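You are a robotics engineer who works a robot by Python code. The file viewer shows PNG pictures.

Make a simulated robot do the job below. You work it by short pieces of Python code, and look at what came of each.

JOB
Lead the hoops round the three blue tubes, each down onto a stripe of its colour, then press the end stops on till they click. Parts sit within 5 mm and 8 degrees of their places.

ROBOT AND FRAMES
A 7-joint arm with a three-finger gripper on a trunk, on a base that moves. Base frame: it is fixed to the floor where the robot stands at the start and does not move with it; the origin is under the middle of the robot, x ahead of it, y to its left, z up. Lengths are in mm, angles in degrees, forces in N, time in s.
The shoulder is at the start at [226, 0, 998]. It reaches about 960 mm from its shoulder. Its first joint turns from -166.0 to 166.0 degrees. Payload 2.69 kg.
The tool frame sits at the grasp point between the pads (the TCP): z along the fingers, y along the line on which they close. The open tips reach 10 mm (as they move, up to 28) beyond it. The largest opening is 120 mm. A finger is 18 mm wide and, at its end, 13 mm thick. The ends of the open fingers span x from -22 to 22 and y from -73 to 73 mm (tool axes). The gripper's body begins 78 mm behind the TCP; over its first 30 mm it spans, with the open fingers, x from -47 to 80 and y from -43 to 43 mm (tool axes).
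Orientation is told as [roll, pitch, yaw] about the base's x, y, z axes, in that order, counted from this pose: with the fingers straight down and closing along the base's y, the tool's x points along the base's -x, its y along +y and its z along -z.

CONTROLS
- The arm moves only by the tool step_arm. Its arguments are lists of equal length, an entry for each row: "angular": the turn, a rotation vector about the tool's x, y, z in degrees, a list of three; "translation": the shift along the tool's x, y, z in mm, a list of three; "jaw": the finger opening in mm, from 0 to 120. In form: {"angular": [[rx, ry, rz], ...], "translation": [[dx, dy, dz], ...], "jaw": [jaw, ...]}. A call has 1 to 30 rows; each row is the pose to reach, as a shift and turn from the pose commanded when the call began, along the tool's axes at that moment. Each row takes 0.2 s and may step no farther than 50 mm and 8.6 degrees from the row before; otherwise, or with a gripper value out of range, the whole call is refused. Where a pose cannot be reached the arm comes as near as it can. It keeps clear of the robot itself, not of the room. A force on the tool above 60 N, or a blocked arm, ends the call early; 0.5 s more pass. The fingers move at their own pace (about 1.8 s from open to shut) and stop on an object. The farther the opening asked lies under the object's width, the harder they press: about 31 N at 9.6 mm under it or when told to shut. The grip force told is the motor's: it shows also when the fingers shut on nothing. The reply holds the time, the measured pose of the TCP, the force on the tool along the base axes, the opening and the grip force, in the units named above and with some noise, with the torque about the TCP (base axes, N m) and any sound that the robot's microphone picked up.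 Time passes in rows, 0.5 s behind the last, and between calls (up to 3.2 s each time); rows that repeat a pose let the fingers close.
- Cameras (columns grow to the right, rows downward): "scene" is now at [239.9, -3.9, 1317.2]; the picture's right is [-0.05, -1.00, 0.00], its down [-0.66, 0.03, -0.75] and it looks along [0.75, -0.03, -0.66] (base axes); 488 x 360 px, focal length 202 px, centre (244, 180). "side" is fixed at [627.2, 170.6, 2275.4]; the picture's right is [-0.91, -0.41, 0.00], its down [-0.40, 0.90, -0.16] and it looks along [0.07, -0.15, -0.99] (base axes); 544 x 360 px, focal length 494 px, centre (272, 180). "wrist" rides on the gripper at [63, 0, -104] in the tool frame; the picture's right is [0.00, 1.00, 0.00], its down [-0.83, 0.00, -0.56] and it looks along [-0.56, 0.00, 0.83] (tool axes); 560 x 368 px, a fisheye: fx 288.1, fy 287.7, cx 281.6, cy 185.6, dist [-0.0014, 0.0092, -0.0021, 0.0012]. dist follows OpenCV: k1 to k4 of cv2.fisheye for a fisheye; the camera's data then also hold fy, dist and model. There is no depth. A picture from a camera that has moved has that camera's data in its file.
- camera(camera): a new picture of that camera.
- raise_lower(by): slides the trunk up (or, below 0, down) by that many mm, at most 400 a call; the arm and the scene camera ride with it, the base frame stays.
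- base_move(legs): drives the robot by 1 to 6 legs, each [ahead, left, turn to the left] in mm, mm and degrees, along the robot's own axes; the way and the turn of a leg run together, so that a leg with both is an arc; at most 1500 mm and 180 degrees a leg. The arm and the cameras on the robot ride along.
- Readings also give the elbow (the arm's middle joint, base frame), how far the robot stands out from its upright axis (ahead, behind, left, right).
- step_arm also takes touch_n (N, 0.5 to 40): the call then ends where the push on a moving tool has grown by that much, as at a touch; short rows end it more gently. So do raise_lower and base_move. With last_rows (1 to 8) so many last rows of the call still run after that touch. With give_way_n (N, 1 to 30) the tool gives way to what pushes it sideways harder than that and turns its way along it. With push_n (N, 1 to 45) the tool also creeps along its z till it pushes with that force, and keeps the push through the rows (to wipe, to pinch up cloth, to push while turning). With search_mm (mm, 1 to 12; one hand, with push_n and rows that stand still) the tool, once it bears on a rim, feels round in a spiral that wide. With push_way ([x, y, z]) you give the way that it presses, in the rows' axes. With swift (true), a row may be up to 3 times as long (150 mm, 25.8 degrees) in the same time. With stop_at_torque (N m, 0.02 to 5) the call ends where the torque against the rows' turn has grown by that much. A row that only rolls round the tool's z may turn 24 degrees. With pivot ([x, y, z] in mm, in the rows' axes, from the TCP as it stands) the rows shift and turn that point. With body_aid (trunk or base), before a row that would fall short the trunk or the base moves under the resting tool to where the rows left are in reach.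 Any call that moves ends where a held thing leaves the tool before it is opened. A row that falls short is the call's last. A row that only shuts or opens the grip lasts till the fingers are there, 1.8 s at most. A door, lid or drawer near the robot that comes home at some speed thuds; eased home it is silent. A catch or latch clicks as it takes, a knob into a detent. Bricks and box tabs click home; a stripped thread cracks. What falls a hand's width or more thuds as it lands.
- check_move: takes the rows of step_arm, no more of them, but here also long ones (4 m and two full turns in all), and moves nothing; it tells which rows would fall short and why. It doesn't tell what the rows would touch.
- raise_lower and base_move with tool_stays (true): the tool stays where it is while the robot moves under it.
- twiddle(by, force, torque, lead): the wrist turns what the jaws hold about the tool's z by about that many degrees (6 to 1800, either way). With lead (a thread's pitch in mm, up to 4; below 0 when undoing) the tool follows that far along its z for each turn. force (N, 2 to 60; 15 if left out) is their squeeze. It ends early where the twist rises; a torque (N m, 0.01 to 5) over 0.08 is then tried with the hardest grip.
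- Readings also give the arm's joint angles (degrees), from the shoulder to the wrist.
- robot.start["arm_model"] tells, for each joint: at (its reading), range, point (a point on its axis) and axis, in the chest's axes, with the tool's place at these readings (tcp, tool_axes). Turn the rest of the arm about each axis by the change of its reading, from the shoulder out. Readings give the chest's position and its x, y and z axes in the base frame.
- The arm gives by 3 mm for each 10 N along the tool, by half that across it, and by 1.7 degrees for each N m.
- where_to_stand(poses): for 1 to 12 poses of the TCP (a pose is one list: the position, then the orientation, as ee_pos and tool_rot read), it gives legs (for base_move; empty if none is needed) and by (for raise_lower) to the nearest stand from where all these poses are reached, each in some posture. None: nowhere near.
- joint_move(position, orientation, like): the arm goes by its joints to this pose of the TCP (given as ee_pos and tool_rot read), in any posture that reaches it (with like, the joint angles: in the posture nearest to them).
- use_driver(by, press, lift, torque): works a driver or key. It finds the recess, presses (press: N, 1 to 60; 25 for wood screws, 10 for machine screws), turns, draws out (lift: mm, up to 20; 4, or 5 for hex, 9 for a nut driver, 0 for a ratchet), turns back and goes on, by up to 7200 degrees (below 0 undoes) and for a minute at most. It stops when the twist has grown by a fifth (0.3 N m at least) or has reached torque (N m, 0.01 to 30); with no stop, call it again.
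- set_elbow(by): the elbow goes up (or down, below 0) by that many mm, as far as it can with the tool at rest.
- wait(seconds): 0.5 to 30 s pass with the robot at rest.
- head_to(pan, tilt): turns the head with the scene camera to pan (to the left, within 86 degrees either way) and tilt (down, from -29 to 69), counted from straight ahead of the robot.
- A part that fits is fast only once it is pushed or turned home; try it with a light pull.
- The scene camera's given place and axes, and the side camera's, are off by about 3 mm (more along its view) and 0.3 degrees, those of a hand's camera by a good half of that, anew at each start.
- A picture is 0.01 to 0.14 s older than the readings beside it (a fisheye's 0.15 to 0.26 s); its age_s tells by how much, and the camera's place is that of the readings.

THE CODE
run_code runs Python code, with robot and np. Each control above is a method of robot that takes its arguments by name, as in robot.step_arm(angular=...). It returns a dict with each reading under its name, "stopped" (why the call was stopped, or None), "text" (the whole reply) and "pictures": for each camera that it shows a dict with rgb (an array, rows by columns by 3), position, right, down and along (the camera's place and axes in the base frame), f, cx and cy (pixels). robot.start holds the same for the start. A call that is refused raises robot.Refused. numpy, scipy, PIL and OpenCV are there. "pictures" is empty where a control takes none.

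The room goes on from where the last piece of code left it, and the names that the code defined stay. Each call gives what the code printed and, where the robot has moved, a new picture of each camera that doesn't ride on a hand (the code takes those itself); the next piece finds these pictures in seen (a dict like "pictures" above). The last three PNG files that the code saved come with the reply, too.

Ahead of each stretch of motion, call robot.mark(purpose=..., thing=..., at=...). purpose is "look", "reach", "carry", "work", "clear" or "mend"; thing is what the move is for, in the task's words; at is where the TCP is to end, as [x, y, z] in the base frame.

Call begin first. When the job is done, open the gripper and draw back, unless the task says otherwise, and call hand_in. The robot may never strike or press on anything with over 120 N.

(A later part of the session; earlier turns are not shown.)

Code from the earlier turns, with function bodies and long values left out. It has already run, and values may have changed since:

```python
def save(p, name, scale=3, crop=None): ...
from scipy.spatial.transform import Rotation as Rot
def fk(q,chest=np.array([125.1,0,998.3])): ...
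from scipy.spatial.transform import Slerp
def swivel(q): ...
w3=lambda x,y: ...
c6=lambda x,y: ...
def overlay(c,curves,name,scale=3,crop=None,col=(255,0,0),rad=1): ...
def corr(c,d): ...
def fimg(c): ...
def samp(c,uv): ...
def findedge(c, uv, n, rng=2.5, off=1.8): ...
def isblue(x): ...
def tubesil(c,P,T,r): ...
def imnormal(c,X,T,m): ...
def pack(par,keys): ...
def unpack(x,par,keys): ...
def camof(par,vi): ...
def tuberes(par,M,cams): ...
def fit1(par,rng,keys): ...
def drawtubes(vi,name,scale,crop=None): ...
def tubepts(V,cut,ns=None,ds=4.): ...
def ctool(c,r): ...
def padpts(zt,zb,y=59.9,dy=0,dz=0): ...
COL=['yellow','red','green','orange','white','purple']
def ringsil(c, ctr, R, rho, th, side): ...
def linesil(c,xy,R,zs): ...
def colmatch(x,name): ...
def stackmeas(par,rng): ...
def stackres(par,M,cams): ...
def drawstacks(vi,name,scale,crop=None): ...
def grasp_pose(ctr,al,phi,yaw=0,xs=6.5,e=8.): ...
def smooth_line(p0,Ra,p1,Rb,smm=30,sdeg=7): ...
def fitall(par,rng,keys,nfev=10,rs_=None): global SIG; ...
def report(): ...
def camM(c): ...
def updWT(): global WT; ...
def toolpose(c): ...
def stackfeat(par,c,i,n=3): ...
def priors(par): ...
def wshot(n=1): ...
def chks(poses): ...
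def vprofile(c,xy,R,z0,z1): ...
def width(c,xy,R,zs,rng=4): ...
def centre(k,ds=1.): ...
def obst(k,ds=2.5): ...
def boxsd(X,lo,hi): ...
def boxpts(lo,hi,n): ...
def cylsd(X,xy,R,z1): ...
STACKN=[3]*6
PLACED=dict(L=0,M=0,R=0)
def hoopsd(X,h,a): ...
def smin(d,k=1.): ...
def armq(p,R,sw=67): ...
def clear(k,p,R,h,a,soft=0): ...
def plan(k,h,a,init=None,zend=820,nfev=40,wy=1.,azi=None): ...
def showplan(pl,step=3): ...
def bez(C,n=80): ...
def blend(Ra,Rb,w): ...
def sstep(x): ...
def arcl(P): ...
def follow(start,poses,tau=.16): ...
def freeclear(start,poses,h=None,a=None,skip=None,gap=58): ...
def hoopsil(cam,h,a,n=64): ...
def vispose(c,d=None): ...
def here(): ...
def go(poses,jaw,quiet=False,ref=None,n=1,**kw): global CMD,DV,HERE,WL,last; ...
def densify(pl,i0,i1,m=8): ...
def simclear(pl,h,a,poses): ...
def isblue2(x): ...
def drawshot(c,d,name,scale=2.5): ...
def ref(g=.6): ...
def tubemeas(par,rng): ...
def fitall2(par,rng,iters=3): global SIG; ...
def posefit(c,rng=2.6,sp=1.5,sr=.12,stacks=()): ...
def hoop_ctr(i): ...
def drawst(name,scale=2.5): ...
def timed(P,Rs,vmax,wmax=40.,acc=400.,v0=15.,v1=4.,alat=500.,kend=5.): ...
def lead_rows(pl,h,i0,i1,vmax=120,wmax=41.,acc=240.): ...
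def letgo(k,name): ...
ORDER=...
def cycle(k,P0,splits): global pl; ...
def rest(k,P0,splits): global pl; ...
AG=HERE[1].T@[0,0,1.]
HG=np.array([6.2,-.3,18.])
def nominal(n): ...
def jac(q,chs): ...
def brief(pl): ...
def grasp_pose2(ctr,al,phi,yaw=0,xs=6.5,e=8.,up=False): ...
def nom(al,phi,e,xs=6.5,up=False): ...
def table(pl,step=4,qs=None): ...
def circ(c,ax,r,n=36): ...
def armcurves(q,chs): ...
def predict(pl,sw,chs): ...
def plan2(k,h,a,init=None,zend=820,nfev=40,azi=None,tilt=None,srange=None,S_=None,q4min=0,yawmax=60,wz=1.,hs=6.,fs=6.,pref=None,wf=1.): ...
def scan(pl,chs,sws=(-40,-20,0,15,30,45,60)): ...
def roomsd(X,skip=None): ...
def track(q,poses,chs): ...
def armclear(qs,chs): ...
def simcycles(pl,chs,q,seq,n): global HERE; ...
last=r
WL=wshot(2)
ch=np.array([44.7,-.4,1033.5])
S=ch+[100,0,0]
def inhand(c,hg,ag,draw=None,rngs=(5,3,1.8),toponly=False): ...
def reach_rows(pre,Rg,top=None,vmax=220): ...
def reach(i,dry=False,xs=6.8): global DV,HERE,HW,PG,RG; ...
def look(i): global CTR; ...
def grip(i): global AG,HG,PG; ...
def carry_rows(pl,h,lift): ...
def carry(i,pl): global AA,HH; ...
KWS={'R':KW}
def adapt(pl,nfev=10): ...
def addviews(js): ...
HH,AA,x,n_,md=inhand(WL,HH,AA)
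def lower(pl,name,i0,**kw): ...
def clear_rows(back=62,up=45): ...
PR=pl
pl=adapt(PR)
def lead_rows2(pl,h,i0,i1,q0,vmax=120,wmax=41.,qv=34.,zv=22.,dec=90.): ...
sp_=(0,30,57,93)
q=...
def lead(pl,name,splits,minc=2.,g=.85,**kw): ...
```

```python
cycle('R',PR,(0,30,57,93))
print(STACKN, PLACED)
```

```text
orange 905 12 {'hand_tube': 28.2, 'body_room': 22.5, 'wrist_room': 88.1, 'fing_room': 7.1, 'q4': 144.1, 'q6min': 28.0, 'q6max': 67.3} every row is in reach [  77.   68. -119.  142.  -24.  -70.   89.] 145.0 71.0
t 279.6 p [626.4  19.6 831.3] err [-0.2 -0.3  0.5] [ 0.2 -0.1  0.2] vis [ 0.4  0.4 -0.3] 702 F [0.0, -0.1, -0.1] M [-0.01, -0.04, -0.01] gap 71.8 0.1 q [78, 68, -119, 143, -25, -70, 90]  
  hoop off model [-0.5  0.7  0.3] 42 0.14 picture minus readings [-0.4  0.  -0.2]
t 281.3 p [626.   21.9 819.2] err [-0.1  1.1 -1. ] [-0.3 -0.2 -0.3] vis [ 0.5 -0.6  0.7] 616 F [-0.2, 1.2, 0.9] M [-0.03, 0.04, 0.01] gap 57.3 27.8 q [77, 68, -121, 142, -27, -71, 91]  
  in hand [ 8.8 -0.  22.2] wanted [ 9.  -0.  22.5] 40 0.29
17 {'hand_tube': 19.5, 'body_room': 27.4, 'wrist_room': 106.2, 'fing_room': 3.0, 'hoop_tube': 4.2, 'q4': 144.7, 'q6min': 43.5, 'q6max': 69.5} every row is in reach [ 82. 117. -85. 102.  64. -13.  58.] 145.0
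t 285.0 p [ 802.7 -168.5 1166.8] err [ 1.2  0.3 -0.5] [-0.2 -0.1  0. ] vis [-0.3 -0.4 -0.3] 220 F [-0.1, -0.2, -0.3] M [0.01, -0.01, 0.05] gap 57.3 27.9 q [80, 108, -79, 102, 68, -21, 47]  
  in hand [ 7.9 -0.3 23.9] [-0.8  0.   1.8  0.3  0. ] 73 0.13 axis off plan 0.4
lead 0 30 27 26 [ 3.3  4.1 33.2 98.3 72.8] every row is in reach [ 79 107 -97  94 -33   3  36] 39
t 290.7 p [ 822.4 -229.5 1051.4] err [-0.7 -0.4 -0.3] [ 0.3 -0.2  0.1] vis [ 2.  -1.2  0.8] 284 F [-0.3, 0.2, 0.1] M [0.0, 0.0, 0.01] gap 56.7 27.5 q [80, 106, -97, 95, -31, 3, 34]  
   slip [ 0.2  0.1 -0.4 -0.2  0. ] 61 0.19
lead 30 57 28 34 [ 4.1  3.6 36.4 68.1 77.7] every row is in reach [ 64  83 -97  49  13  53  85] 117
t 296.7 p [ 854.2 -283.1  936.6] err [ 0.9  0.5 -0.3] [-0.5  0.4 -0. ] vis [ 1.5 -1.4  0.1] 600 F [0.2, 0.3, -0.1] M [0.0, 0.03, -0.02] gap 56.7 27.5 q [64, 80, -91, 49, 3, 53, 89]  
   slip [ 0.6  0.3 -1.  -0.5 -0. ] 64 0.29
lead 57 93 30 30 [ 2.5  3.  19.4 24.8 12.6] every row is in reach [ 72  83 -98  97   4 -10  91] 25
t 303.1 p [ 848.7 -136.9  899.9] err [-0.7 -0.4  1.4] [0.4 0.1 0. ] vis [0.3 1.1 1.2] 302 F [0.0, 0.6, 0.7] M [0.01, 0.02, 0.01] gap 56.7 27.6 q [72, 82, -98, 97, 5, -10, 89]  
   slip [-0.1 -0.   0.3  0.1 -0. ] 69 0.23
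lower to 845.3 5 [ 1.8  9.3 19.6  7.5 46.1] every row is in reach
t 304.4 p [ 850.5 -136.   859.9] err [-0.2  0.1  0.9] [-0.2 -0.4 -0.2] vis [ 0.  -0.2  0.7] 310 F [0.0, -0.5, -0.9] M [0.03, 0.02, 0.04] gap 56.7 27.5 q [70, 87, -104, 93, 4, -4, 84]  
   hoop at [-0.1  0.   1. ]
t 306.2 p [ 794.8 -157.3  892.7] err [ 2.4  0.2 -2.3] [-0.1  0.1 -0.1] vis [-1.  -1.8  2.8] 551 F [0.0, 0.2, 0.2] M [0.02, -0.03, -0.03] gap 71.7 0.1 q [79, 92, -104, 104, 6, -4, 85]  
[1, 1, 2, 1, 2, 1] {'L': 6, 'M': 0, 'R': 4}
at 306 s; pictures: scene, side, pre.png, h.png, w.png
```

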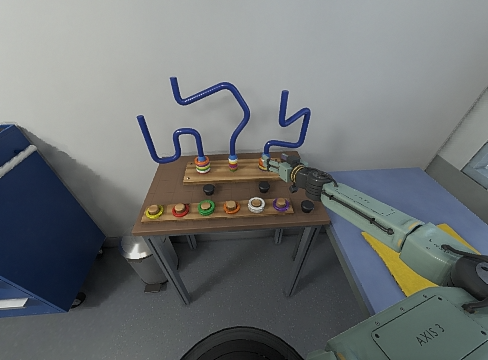

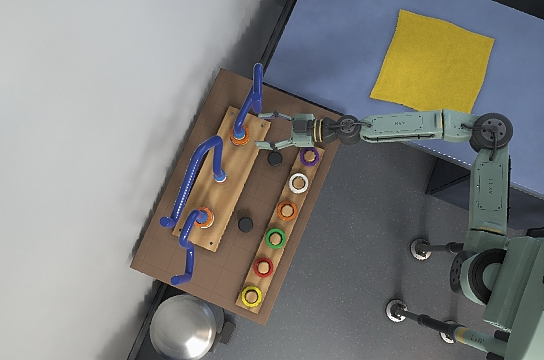

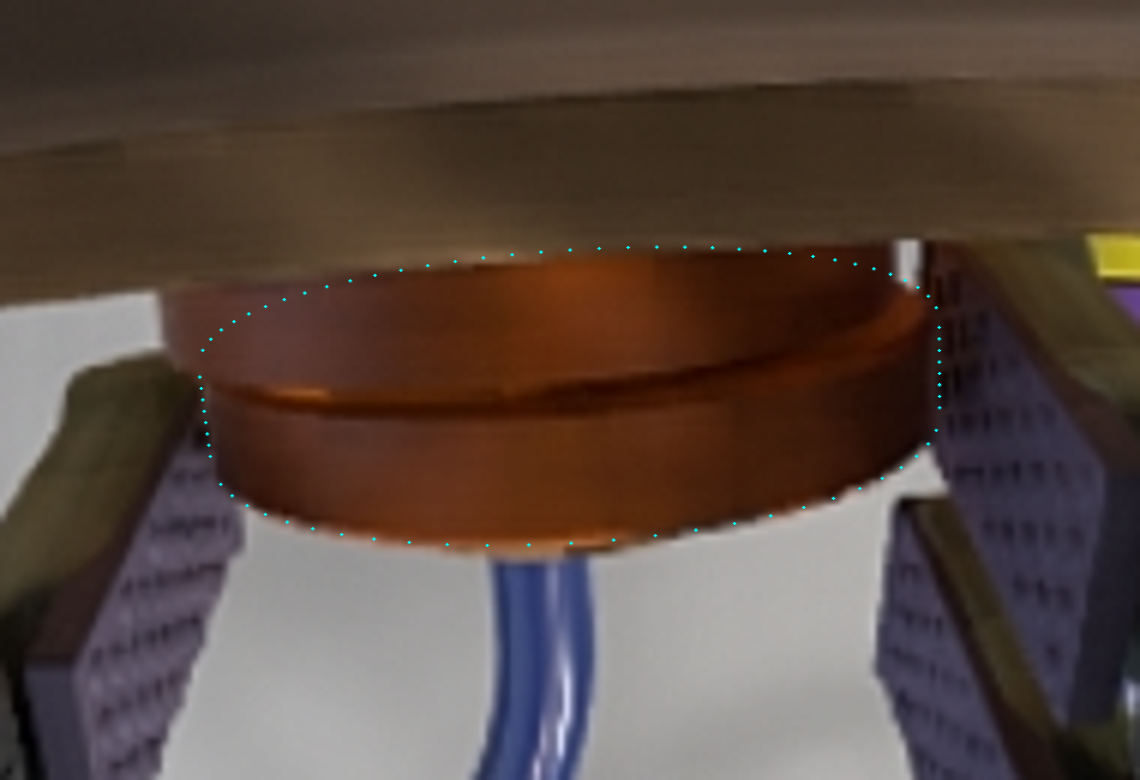

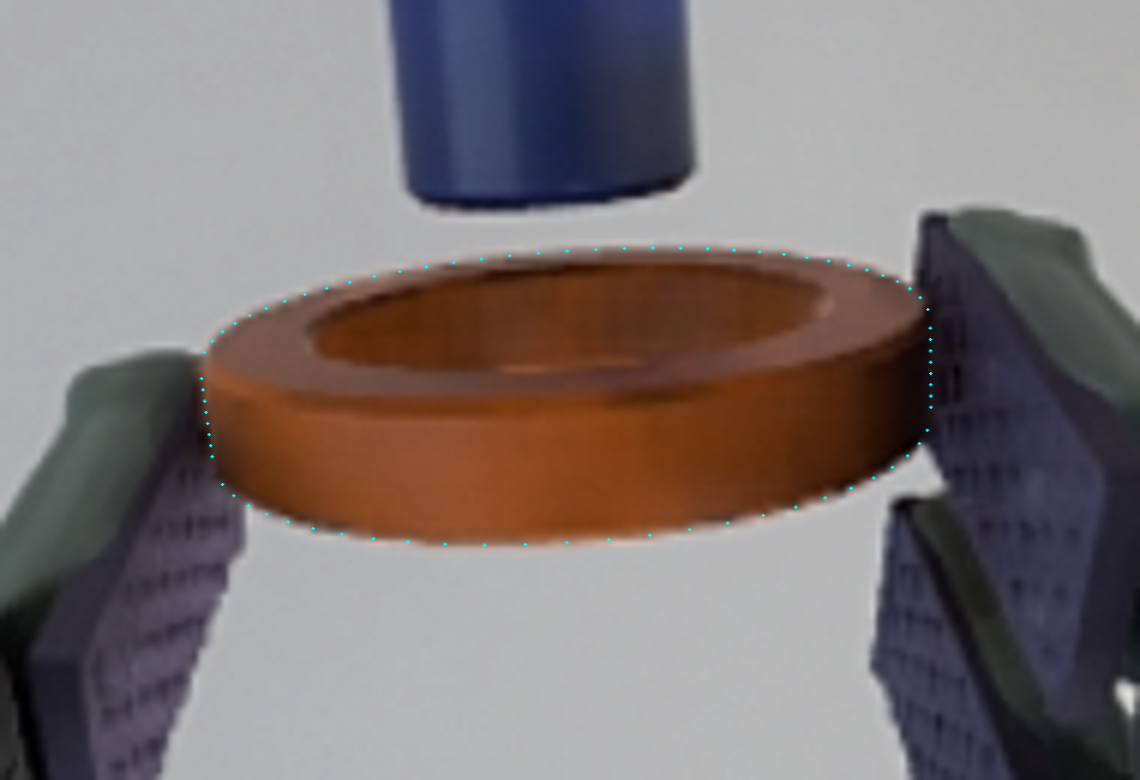

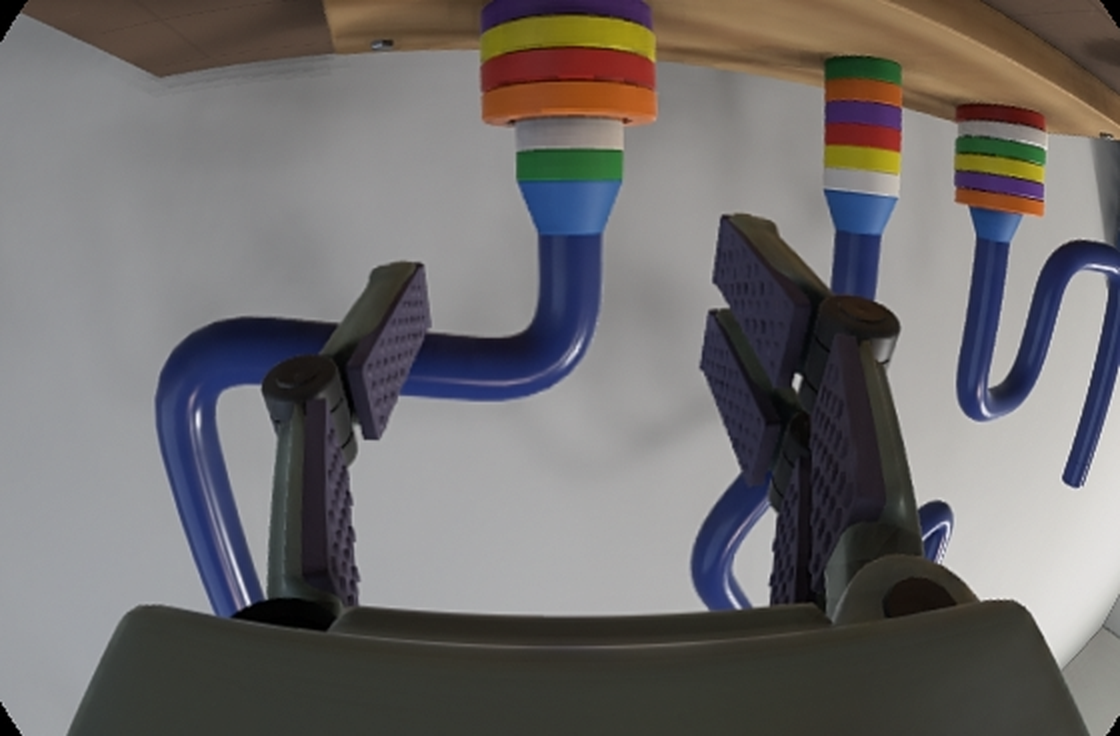

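```python
cycle('R',PR,(0,30,57,93))
print(STACKN, PLACED)
```

```text
white 905 11 {'hand_tube': 29.2, 'body_room': 19.9, 'wrist_room': 82.8, 'fing_room': 7.1, 'q4': 141.8, 'q6min': 26.1, 'q6max': 48.6} every row is in reach [  96.   68. -117.  141.  -20.  -50.   84.] 143.0 67.0
t 308.7 p [627.9 -71.2 832.5] err [-1.2 -1.1  1.6] [0.  0.2 0.4] vis [-0.  -0.8  1. ] 732 F [-0.1, -1.5, -0.6] M [0.02, -0.02, 0.02] gap 71.7 0.0 q [96, 70, -118, 141, -21, -50, 87]  
  hoop off model [-0.2 -0.8  0.4] 40 0.16 picture minus readings [ 1.5 -0.5  0.2]
t 310.6 p [628.8 -70.6 819. ] err [-0.1 -0.  -1.3] [ 0.   0.1 -0.1] vis [ 0.1 -1.4  0.7] 676 F [-0.3, 0.6, 0.2] M [-0.02, 0.03, 0.02] gap 57.2 29.4 q [96, 68, -119, 140, -23, -50, 87]  
  in hand [ 8.5  0.  22.3] wanted [ 9.  -0.  22.5] 40 0.41
16 {'hand_tube': 19.4, 'body_room': 24.6, 'wrist_room': 103.9, 'fing_room': 2.8, 'hoop_tube': 3.0, 'q4': 142.5, 'q6min': 43.5, 'q6max': 52.3} every row is in reach [ 82. 121. -89. 102.  57.  -9.  70.] 143.0
t 315.2 p [ 799.4 -169.5 1166. ] err [-1.9 -0.7 -1.1] [-0.  -0.3 -0.2] vis [ 0.  -0.5 -0.5] 223 F [0.9, 1.1, -0.8] M [-0.03, -0.02, 0.06] gap 57.2 28.5 q [69, 80, -55, 103, 61, -49, 26]  
  in hand [ 8.  -0.1 22.9] [-0.5  0.2  0.6 -0.5 -0.1] 73 0.29 axis off plan 0.9
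lead 0 30 27 26 [ 4.1  4.  30.6 99.8 79.9] every row is in reach [ 79 110 -99  95   0   1   7] 38
t 321.2 p [ 824.7 -229.4 1054.3] err [ 0.6 -1.4  2.4] [0.  0.3 0.1] vis [-0.1 -1.2 -0.3] 246 F [-0.3, -0.4, 0.5] M [0.03, 0.02, -0.03] gap 57.2 28.2 q [79, 110, -100, 95, 1, 1, 6]  
   slip [-0.2  0.   0.2  0.4 -0.1] 51 0.21
lead 30 57 30 34 [ 3.8  3.3 34.7 70.2 82.4] every row is in reach [  63   88 -107   49   25   55   81] 121
t 328.9 p [ 855.2 -283.1  937.7] err [0.8 0.1 0.3] [-0.5 -0.   0.2] vis [-2.6  2.   1.5] 610 F [-0.5, 0.0, -0.2] M [0.01, -0.06, 0.0] gap 57.2 28.1 q [63, 71, -71, 50, -23, 54, 101]  
   slip [-0.3  0.   0.4  0.3  0.2] 64 0.23
lead 57 93 30 30 [ 2.4  3.1 18.4 26.1 12.6] every row is in reach [  70   89 -103   96  -23  -10  124] 24
t 335.4 p [ 850.6 -135.1  898.4] err [ 0.   1.5 -0.3] [ 0.5  0.2 -0.2] vis [-1.6 -1.   0.3] 294 F [0.8, -0.1, 0.3] M [0.01, -0.02, -0.03] gap 57.2 28.1 q [71, 88, -102, 97, -14, -10, 114]  
   slip [-0.9 -0.3  1.7  0.8 -0. ] 62 0.29
lower to 855.5 4 [ 2.  11.1 19.   7.6 51.6] every row is in reach
t 336.4 p [ 851.6 -135.6  870.6] err [0.1 0.3 2. ] [ 0.1 -0.2 -0.1] vis [0.3 0.1 1.4] 312 F [0.0, -0.6, -0.4] M [0.0, -0.01, 0.0] gap 57.2 27.8 q [69, 89, -105, 93, -18, -4, 109]  
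   hoop at [0.2 0.3 2.1]
t 338.3 p [ 794.1 -155.9  893.2] err [ 0.8  0.9 -1.8] [-0.1  0.1  0.2] vis [ 1.2 -1.   2.1] 576 F [-0.3, 1.0, 0.6] M [-0.01, -0.05, -0.01] gap 72.0 0.1 q [79, 92, -104, 104, -16, -4, 108]  
[1, 1, 2, 1, 1, 1] {'L': 6, 'M': 0, 'R': 5}
at 338 s; pictures: scene, side, pre.png, h.png, w.png
```

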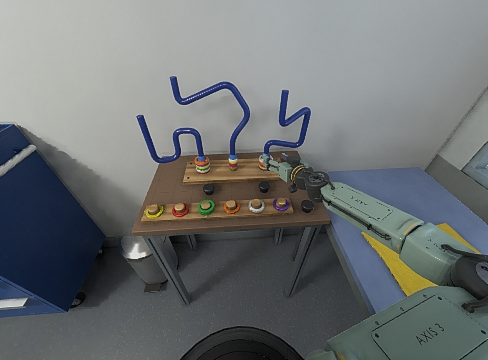

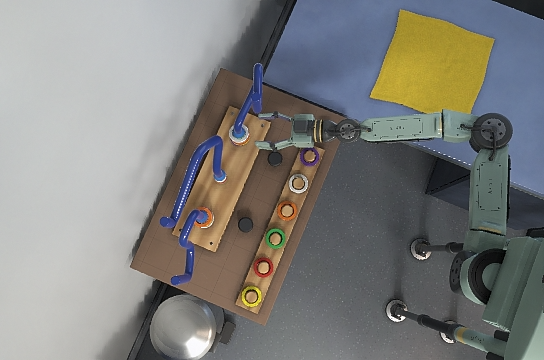

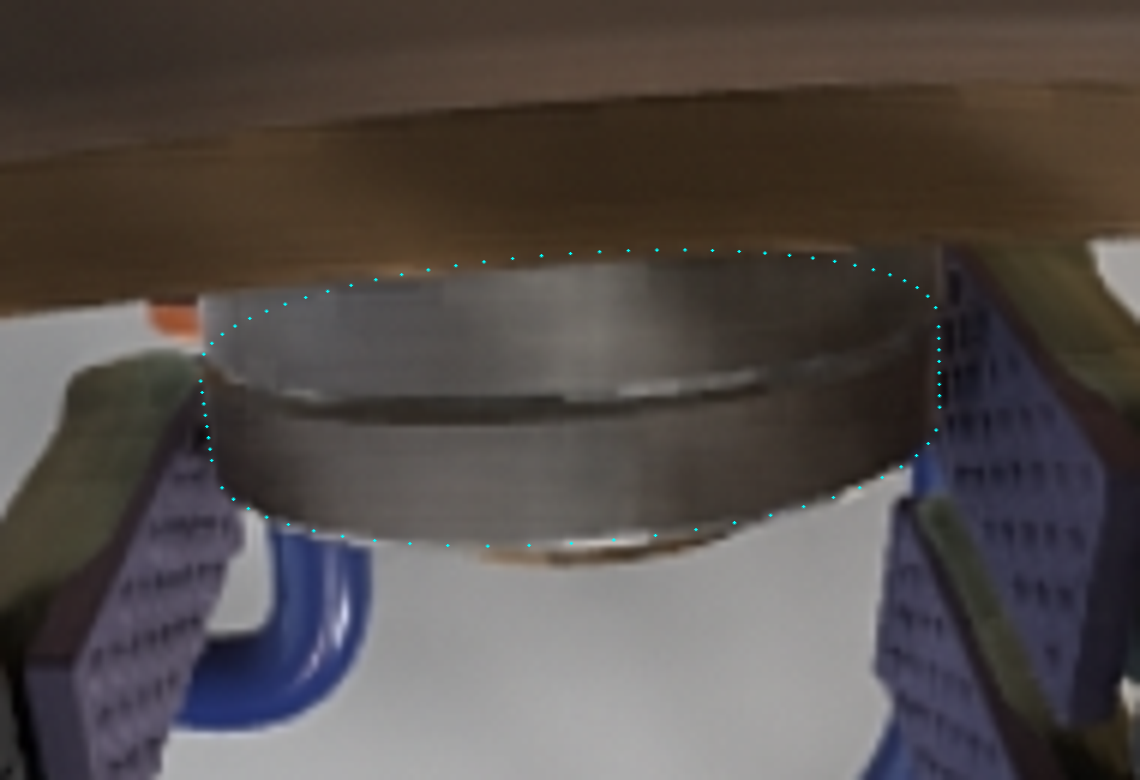

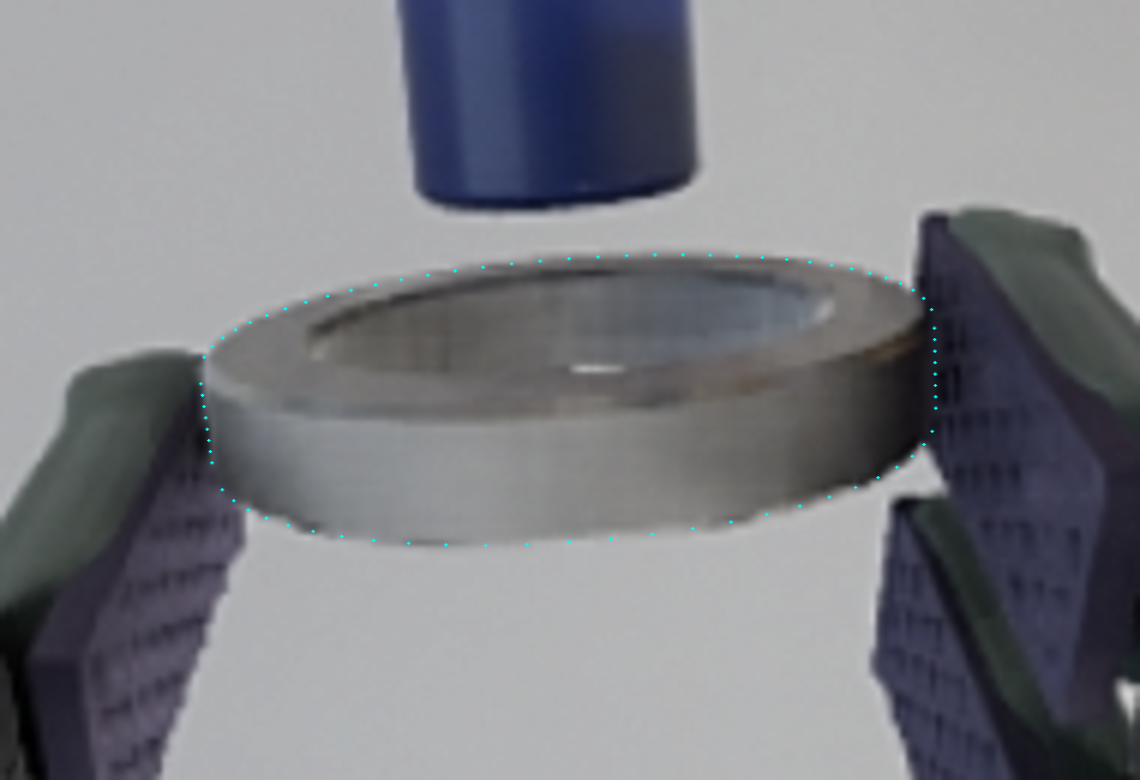

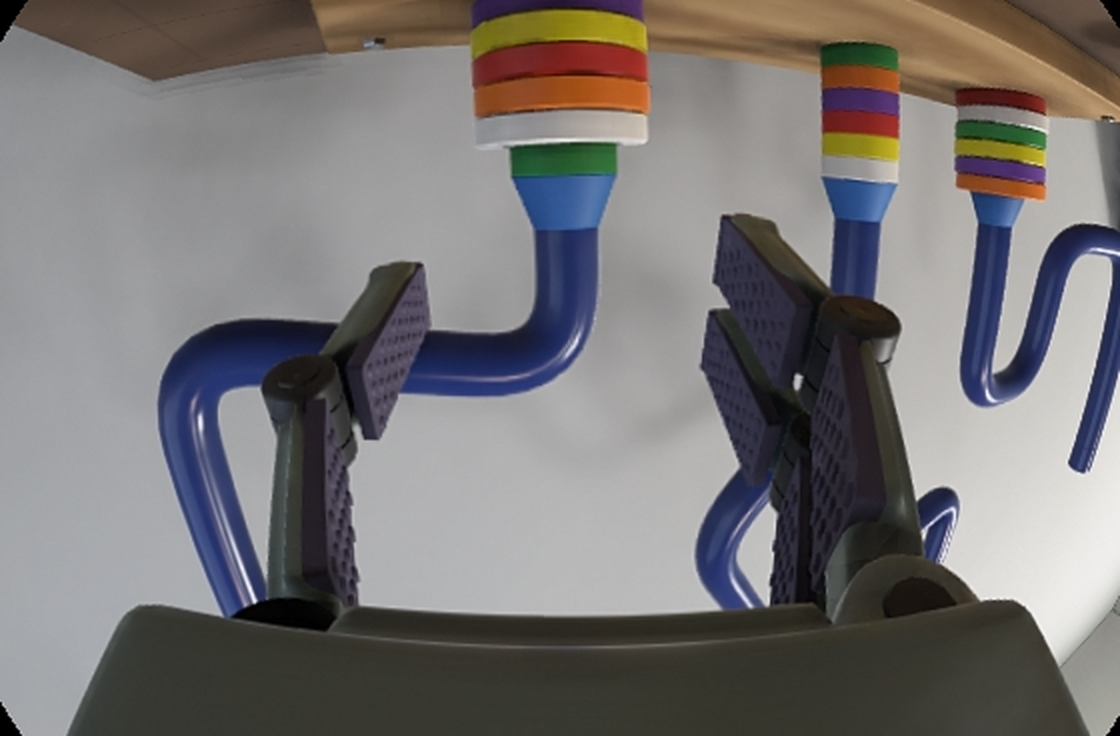

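```python
cycle('R',PR,(0,30,57,93))
print(STACKN, PLACED)
```

```text
green 905 13 {'hand_tube': 30.1, 'body_room': 19.8, 'wrist_room': 79.6, 'fing_room': 7.0, 'q4': 142.4, 'q6min': 24.7, 'q6max': 85.1} every row is in reach [  49.   80. -120.  140.  -18.  -93.  106.] 143.0 101.0
t 341.1 p [623.  110.  831.2] err [-1.4 -0.   0.4] [-0.2  0.   0.3] vis [0.7 0.9 0.2] 872 F [-0.2, -0.7, 0.2] M [0.0, 0.02, -0.02] gap 72.0 0.1 q [48, 81, -120, 140, -18, -94, 107]  
  hoop off model [ 0.9 -1.   0.1] 39 0.18 picture minus readings [-0.   0.3  0.8]
t 342.8 p [625.4 110.3 818.2] err [ 0.1  1.  -1.8] [ 0.3  0.  -0.2] vis [-0.1 -1.2 -0.1] 811 F [0.8, -0.5, -0.2] M [0.02, 0.01, -0.02] gap 57.4 29.4 q [48, 80, -121, 139, -20, -94, 108]  
  in hand [ 6.6 -0.3 23.1] wanted [ 9.  -0.  22.5] 39 0.34
Traceback (most recent call last):
  File "code86", line 1, in <module>
    cycle('R',PR,(0,30,57,93))
    ~~~~~^^^^^^^^^^^^^^^^^^^^^
  File "code52", line 24, in cycle
    reach(i); grip(i); x,md=carry(i,P0)
              ~~~~^^^
  File "code73", line 9, in grip
    assert -2.4<HG[0]-HW[0]<3 and HG[2]<26.5,'grip off'
           ^^^^^^^^^^^^^^^^^^^^^^^^^^^^^^^^^
AssertionError: grip off
at 343 s; pictures: scene, side, pre.png
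```

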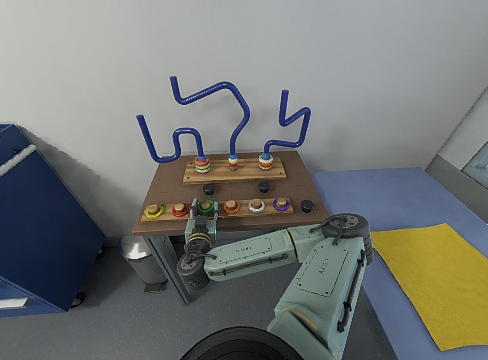

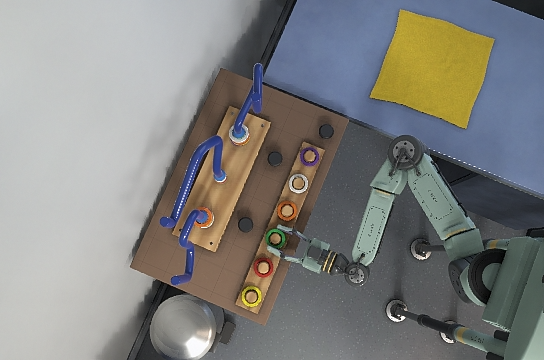

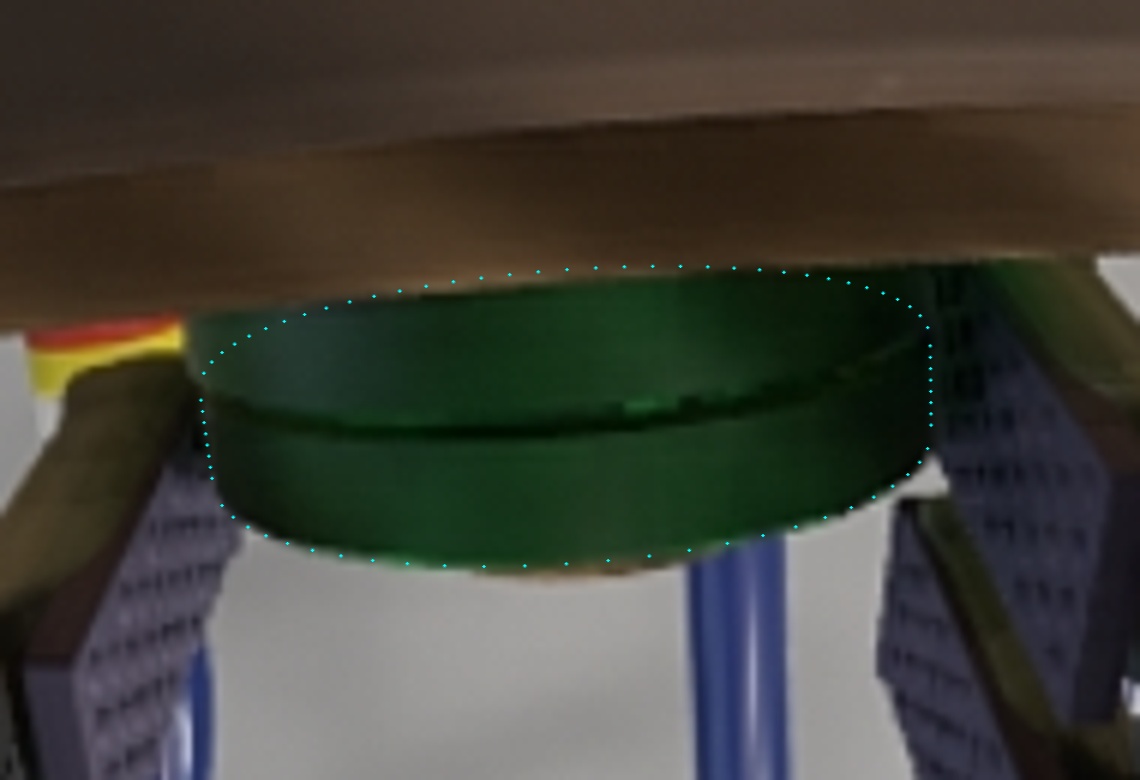

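```python
w=robot.camera(camera='wrist')['pictures']['wrist']
save(w,'w.png',8,(170,70,300,150))
```

```text
at 343 s; pictures: w.png
```

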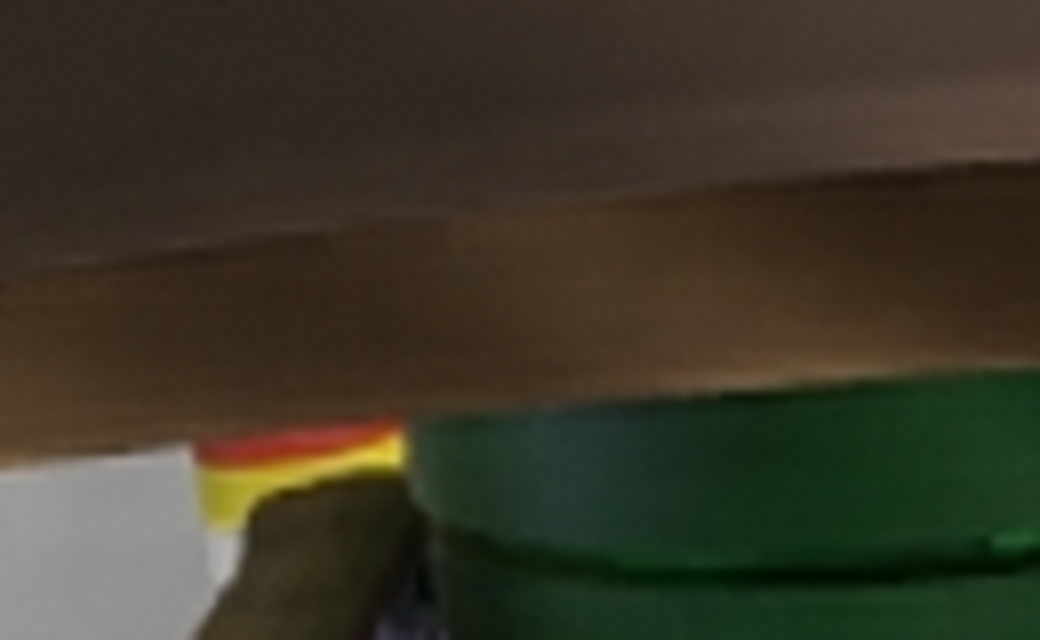

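```python
p0,R0_=here()
robot.mark(purpose='carry',thing='green hoop',at=(p0+[0,0,12]).round().tolist())
r=go([(p0+[0,0,d],R0_) for d in (4,9,12)],47,n=2,ref=ref())
h2,a2,x,n_,md=inhand(WL,HG,AG,'h.png',toponly=True); print(h2.round(1),x.round(1),n_,md)
```

```text
t 343.7 p [625.4 110.2 828.3] err [-0.  -0.1 -1.9] [-0.  0. -0.] vis [ 0.3 -1.7 -0.7] 838 F [0.4, 0.2, -0.3] M [-0.02, 0.02, 0.01] gap 57.4 29.1 q [48, 81, -120, 139, -18, -94, 107]  
[ 7.1  0.1 22.1] [ 0.6  0.4 -1.   0.1  0.1] 37 0.2682254535745407
at 344 s; pictures: scene, side, h.png
```

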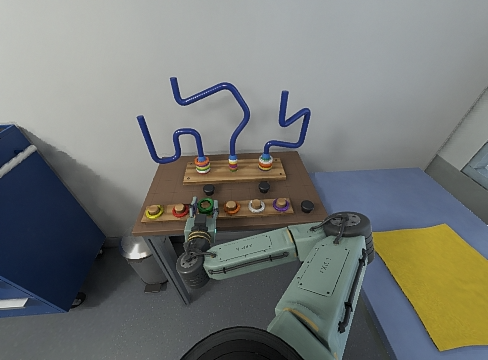

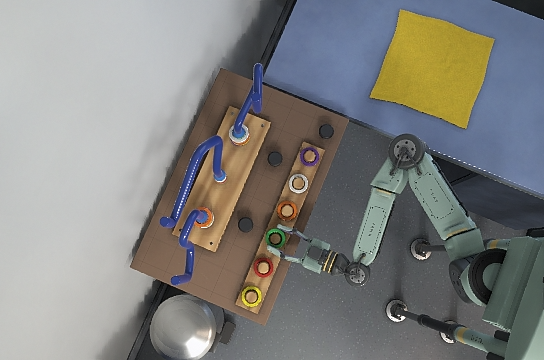

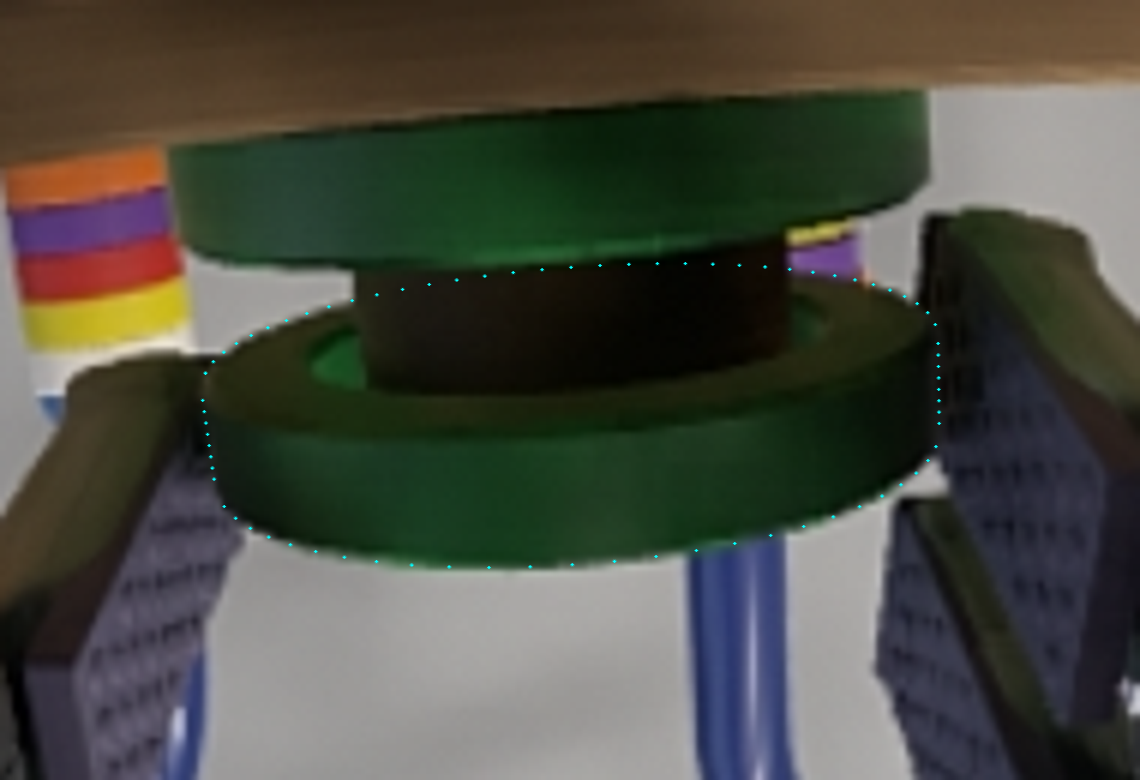

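```python
def carry(i,pl,lift=None):
    global HH,AA
    h=np.array([HG[0],-.3,HG[2]]); ps=carry_rows(pl,h,lift or {3:20,2:24,1:32}[STACKN[i]]); fc=freeclear(here(),ps,h,AG,i); tx=chks(ps); qs=track(last['joint angles'],ps,ch); print(len(ps),fc,tx,qs[-1].round(),qs[:,3].max().round())
    assert min(fc['hand_tube'],fc['body_room'],fc['wrist_room'])>5 and fc['hoop_tube']>2 and 'every' in tx
    robot.mark(purpose='carry',thing=COL[i]+' hoop',at=ps[-1][0].round().tolist())
    r=go(ps,47,n=2,ref=ref()); STACKN[i]-=1; assert not r['stopped']
    HH,AA,x,n_,md=inhand(WL,h,AG,'h.png'); print('  in hand',HH.round(1),x.round(1),n_,round(md,2),'axis off plan',np.degrees(np.arccos(np.clip(AA@pl['a'],-1,1))).round(1))
    return x,md
def rest(k,P0,splits,lift=None):
    global pl
    name=ORDER[k][PLACED[k]]; i=COL.index(name)
    x,md=carry(i,P0,lift)
    assert np.abs(x[:3]).max()<3 and md<.5 and 3<HH[0]<15, 'check grip'
    pl=adapt(P0); lead(pl,name,splits); lower(pl,name,splits[-1]); letgo(k,name)
HG=(HG+h2)/2
rest('R',PR,(0,30,57,93),lift=14)
print(STACKN,PLACED)
```

```text
18 {'hand_tube': 18.7, 'body_room': 30.7, 'wrist_room': 111.6, 'fing_room': 12.3, 'hoop_tube': 5.5, 'q4': 142.9, 'q6min': 43.4, 'q6max': 86.0} every row is in reach [ 82. 122. -89. 102.  55.  -9.  72.] 143.0
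t 347.7 p [ 800.4 -170.3 1166.3] err [-0.3 -1.5  0.8] [-0.1 -0.  -0.1] vis [-0.8 -1.6 -0.6] 222 F [0.6, 0.5, 0.0] M [0.0, 0.03, 0.01] gap 57.4 28.4 q [81, 108, -78, 103, 68, -22, 47]  
  in hand [ 7.  -0.1 22.6] [ 0.1  0.2  0.   0.2 -0.1] 73 0.17 axis off plan 0.3
lead 0 30 25 26 [  3.5   4.2  30.1 106.   88.6] every row is in reach [  79  111 -100   95  -25    2   33] 59
t 353.1 p [ 824.9 -229.9 1054.3] err [ 0.1 -1.1  1.6] [-0.1 -0.1  0.2] vis [ 0.7 -0.5 -0.9] 240 F [0.2, 0.7, -0.7] M [-0.02, 0.01, 0.0] gap 57.4 29.3 q [79, 111, -100, 94, -23, 2, 31]  
   slip [ 0.2 -0.  -0.4  0.1 -0.1] 60 0.18
lead 30 57 29 34 [ 3.7  3.2 34.7 67.9 78.8] every row is in reach [  63   85 -103   49   20   54   83] 118
t 359.5 p [ 854.  -282.5  934.7] err [-0.5  0.3 -1.5] [ 0.  -0.1 -0.3] vis [-0.3  1.3  0.5] 612 F [-0.4, -0.3, 0.2] M [0.0, -0.02, -0.01] gap 57.4 28.7 q [65, 77, -86, 50, -3, 52, 93]  
   slip [-0.  -0.   0.2  0.  -0. ] 61 0.18
lead 57 93 30 30 [ 2.6  3.1 18.2 25.  12.7] every row is in reach [  71   85 -100   96   -3   -9   99] 25
t 365.7 p [ 850.4 -135.4  898.7] err [-0.4  1.   1.1] [1.  0.1 0.2] vis [ 0.6 -1.6  0.6] 293 F [0.2, -0.6, 0.0] M [-0.01, 0.01, 0.03] gap 57.1 27.8 q [71, 85, -99, 96, 3, -8, 93]  
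   slip [-0.2 -0.2  0.9  0.2  0.4] 67 0.25
lower to 866.3 3 [ 2.3 10.7 18.4  8.9 55.9] every row is in reach
t 366.5 p [ 851.1 -136.5  878.8] err [-0.2 -0.5  0.9] [-0.2 -0.2 -0.4] vis [-1.5  1.7  0.2] 309 F [0.7, -0.4, 0.1] M [-0.05, 0.01, -0.01] gap 57.1 27.6 q [70, 87, -102, 94, 1, -5, 90]  
   hoop at [-0.1 -0.7  0.9]
t 368.3 p [ 795.2 -155.5  894.6] err [ 2.8  1.2 -0.4] [-0.3  0.2  0.1] vis [-1.3 -2.   1.2] 539 F [0.3, -0.1, -0.1] M [0.02, 0.04, 0.0] gap 72.1 0.1 q [80, 89, -102, 105, 2, -6, 89]  
[1, 1, 1, 1, 1, 1] {'L': 6, 'M': 0, 'R': 6}
at 368 s; pictures: scene, side, h.png, w.png
```

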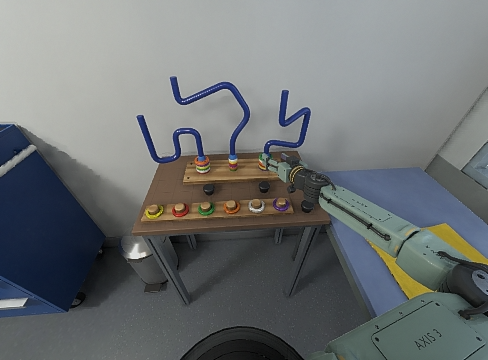

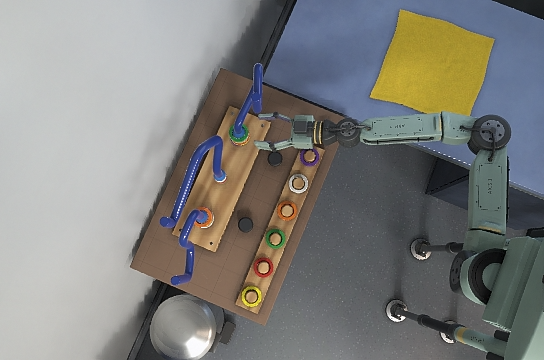

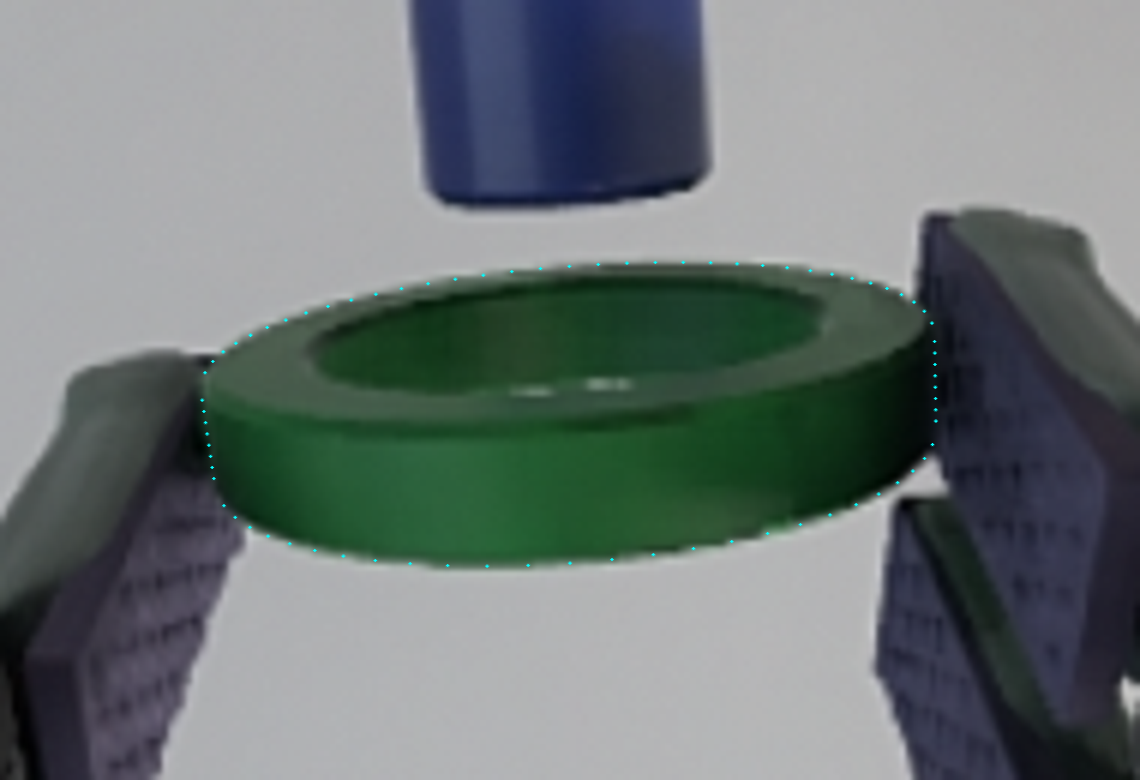

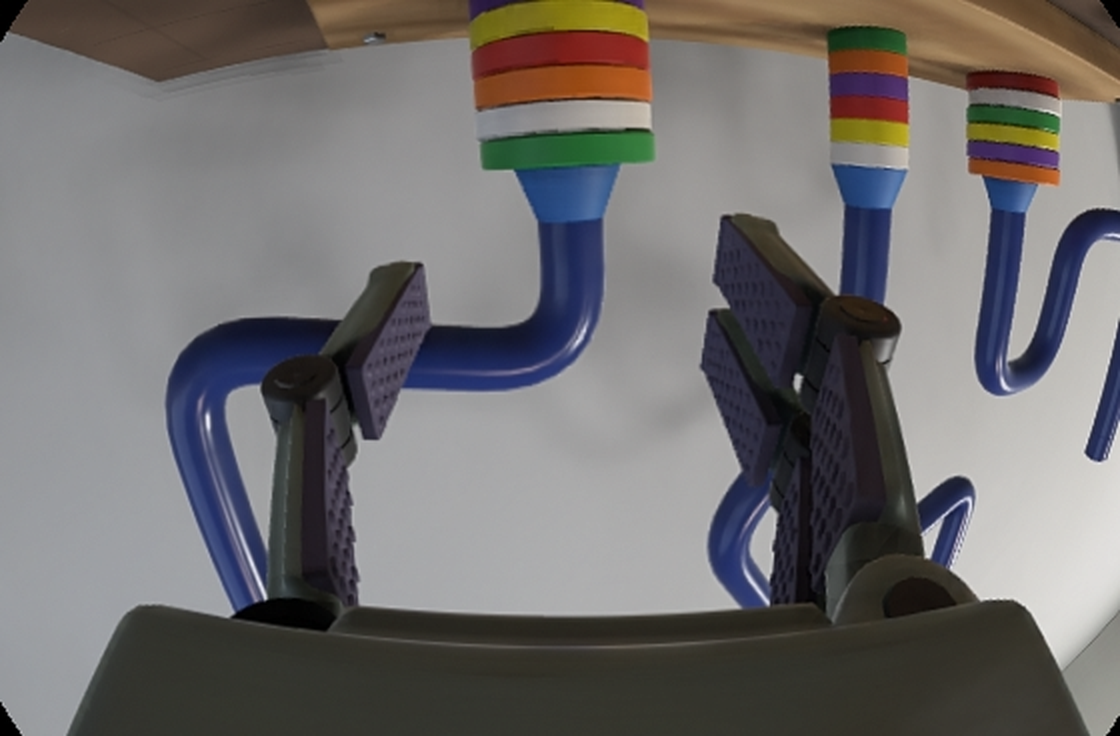

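```python
import time
for al,phi,xs,e in [(14,10.5,6.8,5),(14,10.5,7.5,5),(10,10.5,7,5),(10,11,7.5,4.5),(10,9,8,4.5),(10,12,7,4.5),(6,10.5,7.5,4.5),(14,12,7.5,4.5)]:
    pg,Rg=grasp_pose(np.array([0,0,5.]),al,phi,xs=xs,e=e); o=[]
    for gap in (57,66,72):
        pts=np.array([(22,gap/2,27),(9,-gap/2,27),(9,-gap/2-8,27),(9,-gap/2-13,22),(9,-gap/2-13,27),(11.5,-gap/2-17,-20),(24.5,gap/2,-20)])
        o.append((pg+pts@Rg.T)[:,2].round(1).tolist())
    print(al,phi,xs,e,(Rg.T@([0,0,5.]-pg)).round(1),o[0],o[2])
t0=time.time()
KWS['M']=dict(zend=822,S_=S,q4min=36,yawmax=45,hs=5.5,fs=5.5,wz=1.3)
hM,aM=nom(14,10.5,5,xs=7.2); print(hM,aM)
PM=plan2('M',hM,aM,**KWS['M']); print(brief(PM),time.time()-t0); table(PM,3)
```

```text
14 10.5 6.8 5 [11.9 -0.  22. ] [-0.6, 1.4, -0.0, 0.2, -1.0, 7.1, 8.2] [0.8, 0.0, -1.4, -1.1, -2.3, 5.7, 9.6]
14 10.5 7.5 5 [12.6 -0.  22. ] [0.1, 2.1, 0.6, 0.9, -0.3, 7.8, 8.9] [1.4, 0.7, -0.7, -0.5, -1.7, 6.4, 10.2]
10 10.5 7 5 [12.2  0.  22. ] [-0.1, 2.1, 0.6, 0.5, -0.3, 4.6, 5.5] [1.2, 0.7, -0.8, -0.8, -1.7, 3.2, 6.8]
10 11 7.5 4.5 [12.9 -0.  22.5] [0.9, 2.6, 1.1, 1.0, 0.1, 5.0, 6.5] [2.4, 1.2, -0.3, -0.4, -1.3, 3.5, 7.9]
10 9 8 4.5 [12.5  0.  22.5] [-0.6, 3.1, 1.9, 2.0, 1.1, 6.1, 5.0] [0.6, 2.0, 0.7, 0.8, -0.1, 4.9, 6.2]
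10 12 7 4.5 [12.9  0.  22.5] [1.4, 2.1, 0.4, 0.2, -0.6, 4.1, 7.0] [3.0, 0.5, -1.1, -1.3, -2.2, 2.6, 8.6]
6 10.5 7.5 4.5 [12.8 -0.  22.5] [0.7, 3.0, 1.6, 1.2, 0.6, 2.3, 3.1] [2.1, 1.6, 0.2, -0.2, -0.7, 0.9, 4.4]
14 12 7.5 4.5 [13.4  0.  22.5] [1.7, 2.1, 0.5, 0.6, -0.6, 7.4, 10.4] [3.2, 0.6, -1.1, -0.9, -2.1, 5.8, 12.0]
[12.33 -0.3  22.  ] [-0.95  0.18 -0.24]
cost 2497 it 39 min [ 5.3  5.2 24.7 55.3 83.6] yaw -17..11 down -14..31 rot 317 11.829800605773926
0 [ 883  192 1183] yaw   -7 dn   13 W [ 637  222 1255] [ 11.2  20.   43.1 289.2 375.9] 
3 [ 883  192 1153] yaw   -9 dn   12 W [ 637  227 1220] [  8.8  15.7  35.8 258.4 341.5] 
6 [ 883  192 1123] yaw  -10 dn   10 W [ 636  237 1182] [  8.1  14.4  32.8 227.  303.3] 
9 [ 883  189 1105] yaw  -13 dn    7 W [ 637  252 1146] [  7.1   9.4  33.7 204.5 268. ] 
12 [ 883  185 1098] yaw  -16 dn    1 W [ 638  262 1111] [  6.    8.3  32.5 182.3 232. ] 
15 [ 883  180 1094] yaw  -17 dn   -6 W [ 640  263 1074] [  5.6   6.1  33.  167.1 195.8] 
18 [ 883  175 1092] yaw  -15 dn  -13 W [ 642  251 1043] [  5.5   5.3  30.1 158.4 165.7] 
21 [ 884  163 1092] yaw  -12 dn  -14 W [ 641  228 1032] [  6.5   5.4  33.8 163.  153.6] 
24 [ 884  139 1100] yaw  -11 dn  -11 W [ 639  199 1049] [  8.4   9.7  27.3 186.  170.4] 
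27 [ 885  110 1111] yaw  -11 dn   -7 W [ 637  172 1080] [  8.9  10.8  26.2 193.6 201. ] 
30 [ 886   82 1122] yaw  -12 dn   -1 W [ 637  147 1115] [  8.9  11.   27.3 210.9 236.5] 
33 [ 886   54 1133] yaw  -12 dn    5 W [ 638  121 1155] [  8.7   9.4  27.8 234.8 276.1] 
36 [ 887   34 1139] yaw  -11 dn   13 W [ 643   96 1198] [  8.4   6.9  29.2 261.3 319. ] 
39 [ 886   22 1139] yaw   -8 dn   23 W [ 652   66 1238] [  6.8   5.7  32.2 287.8 352.3] 
42 [ 886   11 1135] yaw   -1 dn   30 W [ 663   26 1264] [  5.5   5.4  34.8 302.  376. ] 
45 [ 885    0 1127] yaw    6 dn   31 W [ 668  -11 1265] [  5.4   5.3  33.9 284.3 377.8] 
48 [ 884  -13 1111] yaw    8 dn   28 W [ 662  -34 1240] [  7.2   8.6  28.8 257.7 353.8] 
51 [ 883  -29 1086] yaw    7 dn   25 W [ 654  -50 1203] [  8.8  12.3  27.3 228.  321.8] 
54 [ 881  -42 1065] yaw    6 dn   22 W [ 647  -64 1171] [  8.8   7.8  26.2 201.4 291.9] 
57 [ 879  -46 1050] yaw    8 dn   19 W [ 642  -76 1147] [  7.6   6.3  26.6 180.5 267.6] 
60 [ 878  -46 1037] yaw   10 dn   17 W [ 639  -87 1124] [  6.1   5.5  27.1 162.6 244.9] 
63 [ 876  -42 1024] yaw   11 dn   15 W [ 636  -90 1102] [  5.6   5.3  26.5 152.  223.6] 
66 [ 875  -33 1007] yaw   11 dn   15 W [ 634  -84 1083] [  7.1   7.4  24.7 150.4 204.2] 
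69 [872 -15 983] yaw   10 dn   15 W [ 631  -64 1060] [  8.4  15.2  29.9 145.9 181.3] 
72 [870  -2 965] yaw    8 dn   16 W [ 628  -43 1044] [  8.9  16.4  32.4 131.6 165.5] 
75 [868   6 947] yaw    6 dn   15 W [ 625  -25 1026] [  8.9  16.4  33.7 110.9 149.9] 
78 [868  10 927] yaw    4 dn   15 W [ 623  -12 1005] [  8.8  15.9  32.8  92.  128. ] 
81 [867  11 903] yaw    3 dn   15 W [622  -4 981] [  8.8  13.2  29.3  70.9 102.9] 
84 [867  11 873] yaw    2 dn   15 W [623  -1 953] [ 4.3 11.4 26.  48.9 74.8] 
87 [867  11 843] yaw    2 dn   17 W [625   1 929] [ 2.   9.1 25.3 25.1 51.4] 
89 [867  11 822] yaw    2 dn   19 W [628   3 917] [ 1.8  6.8 21.3  8.7 38.3]
at 368 s; pictures: none, as the robot has not moved
```

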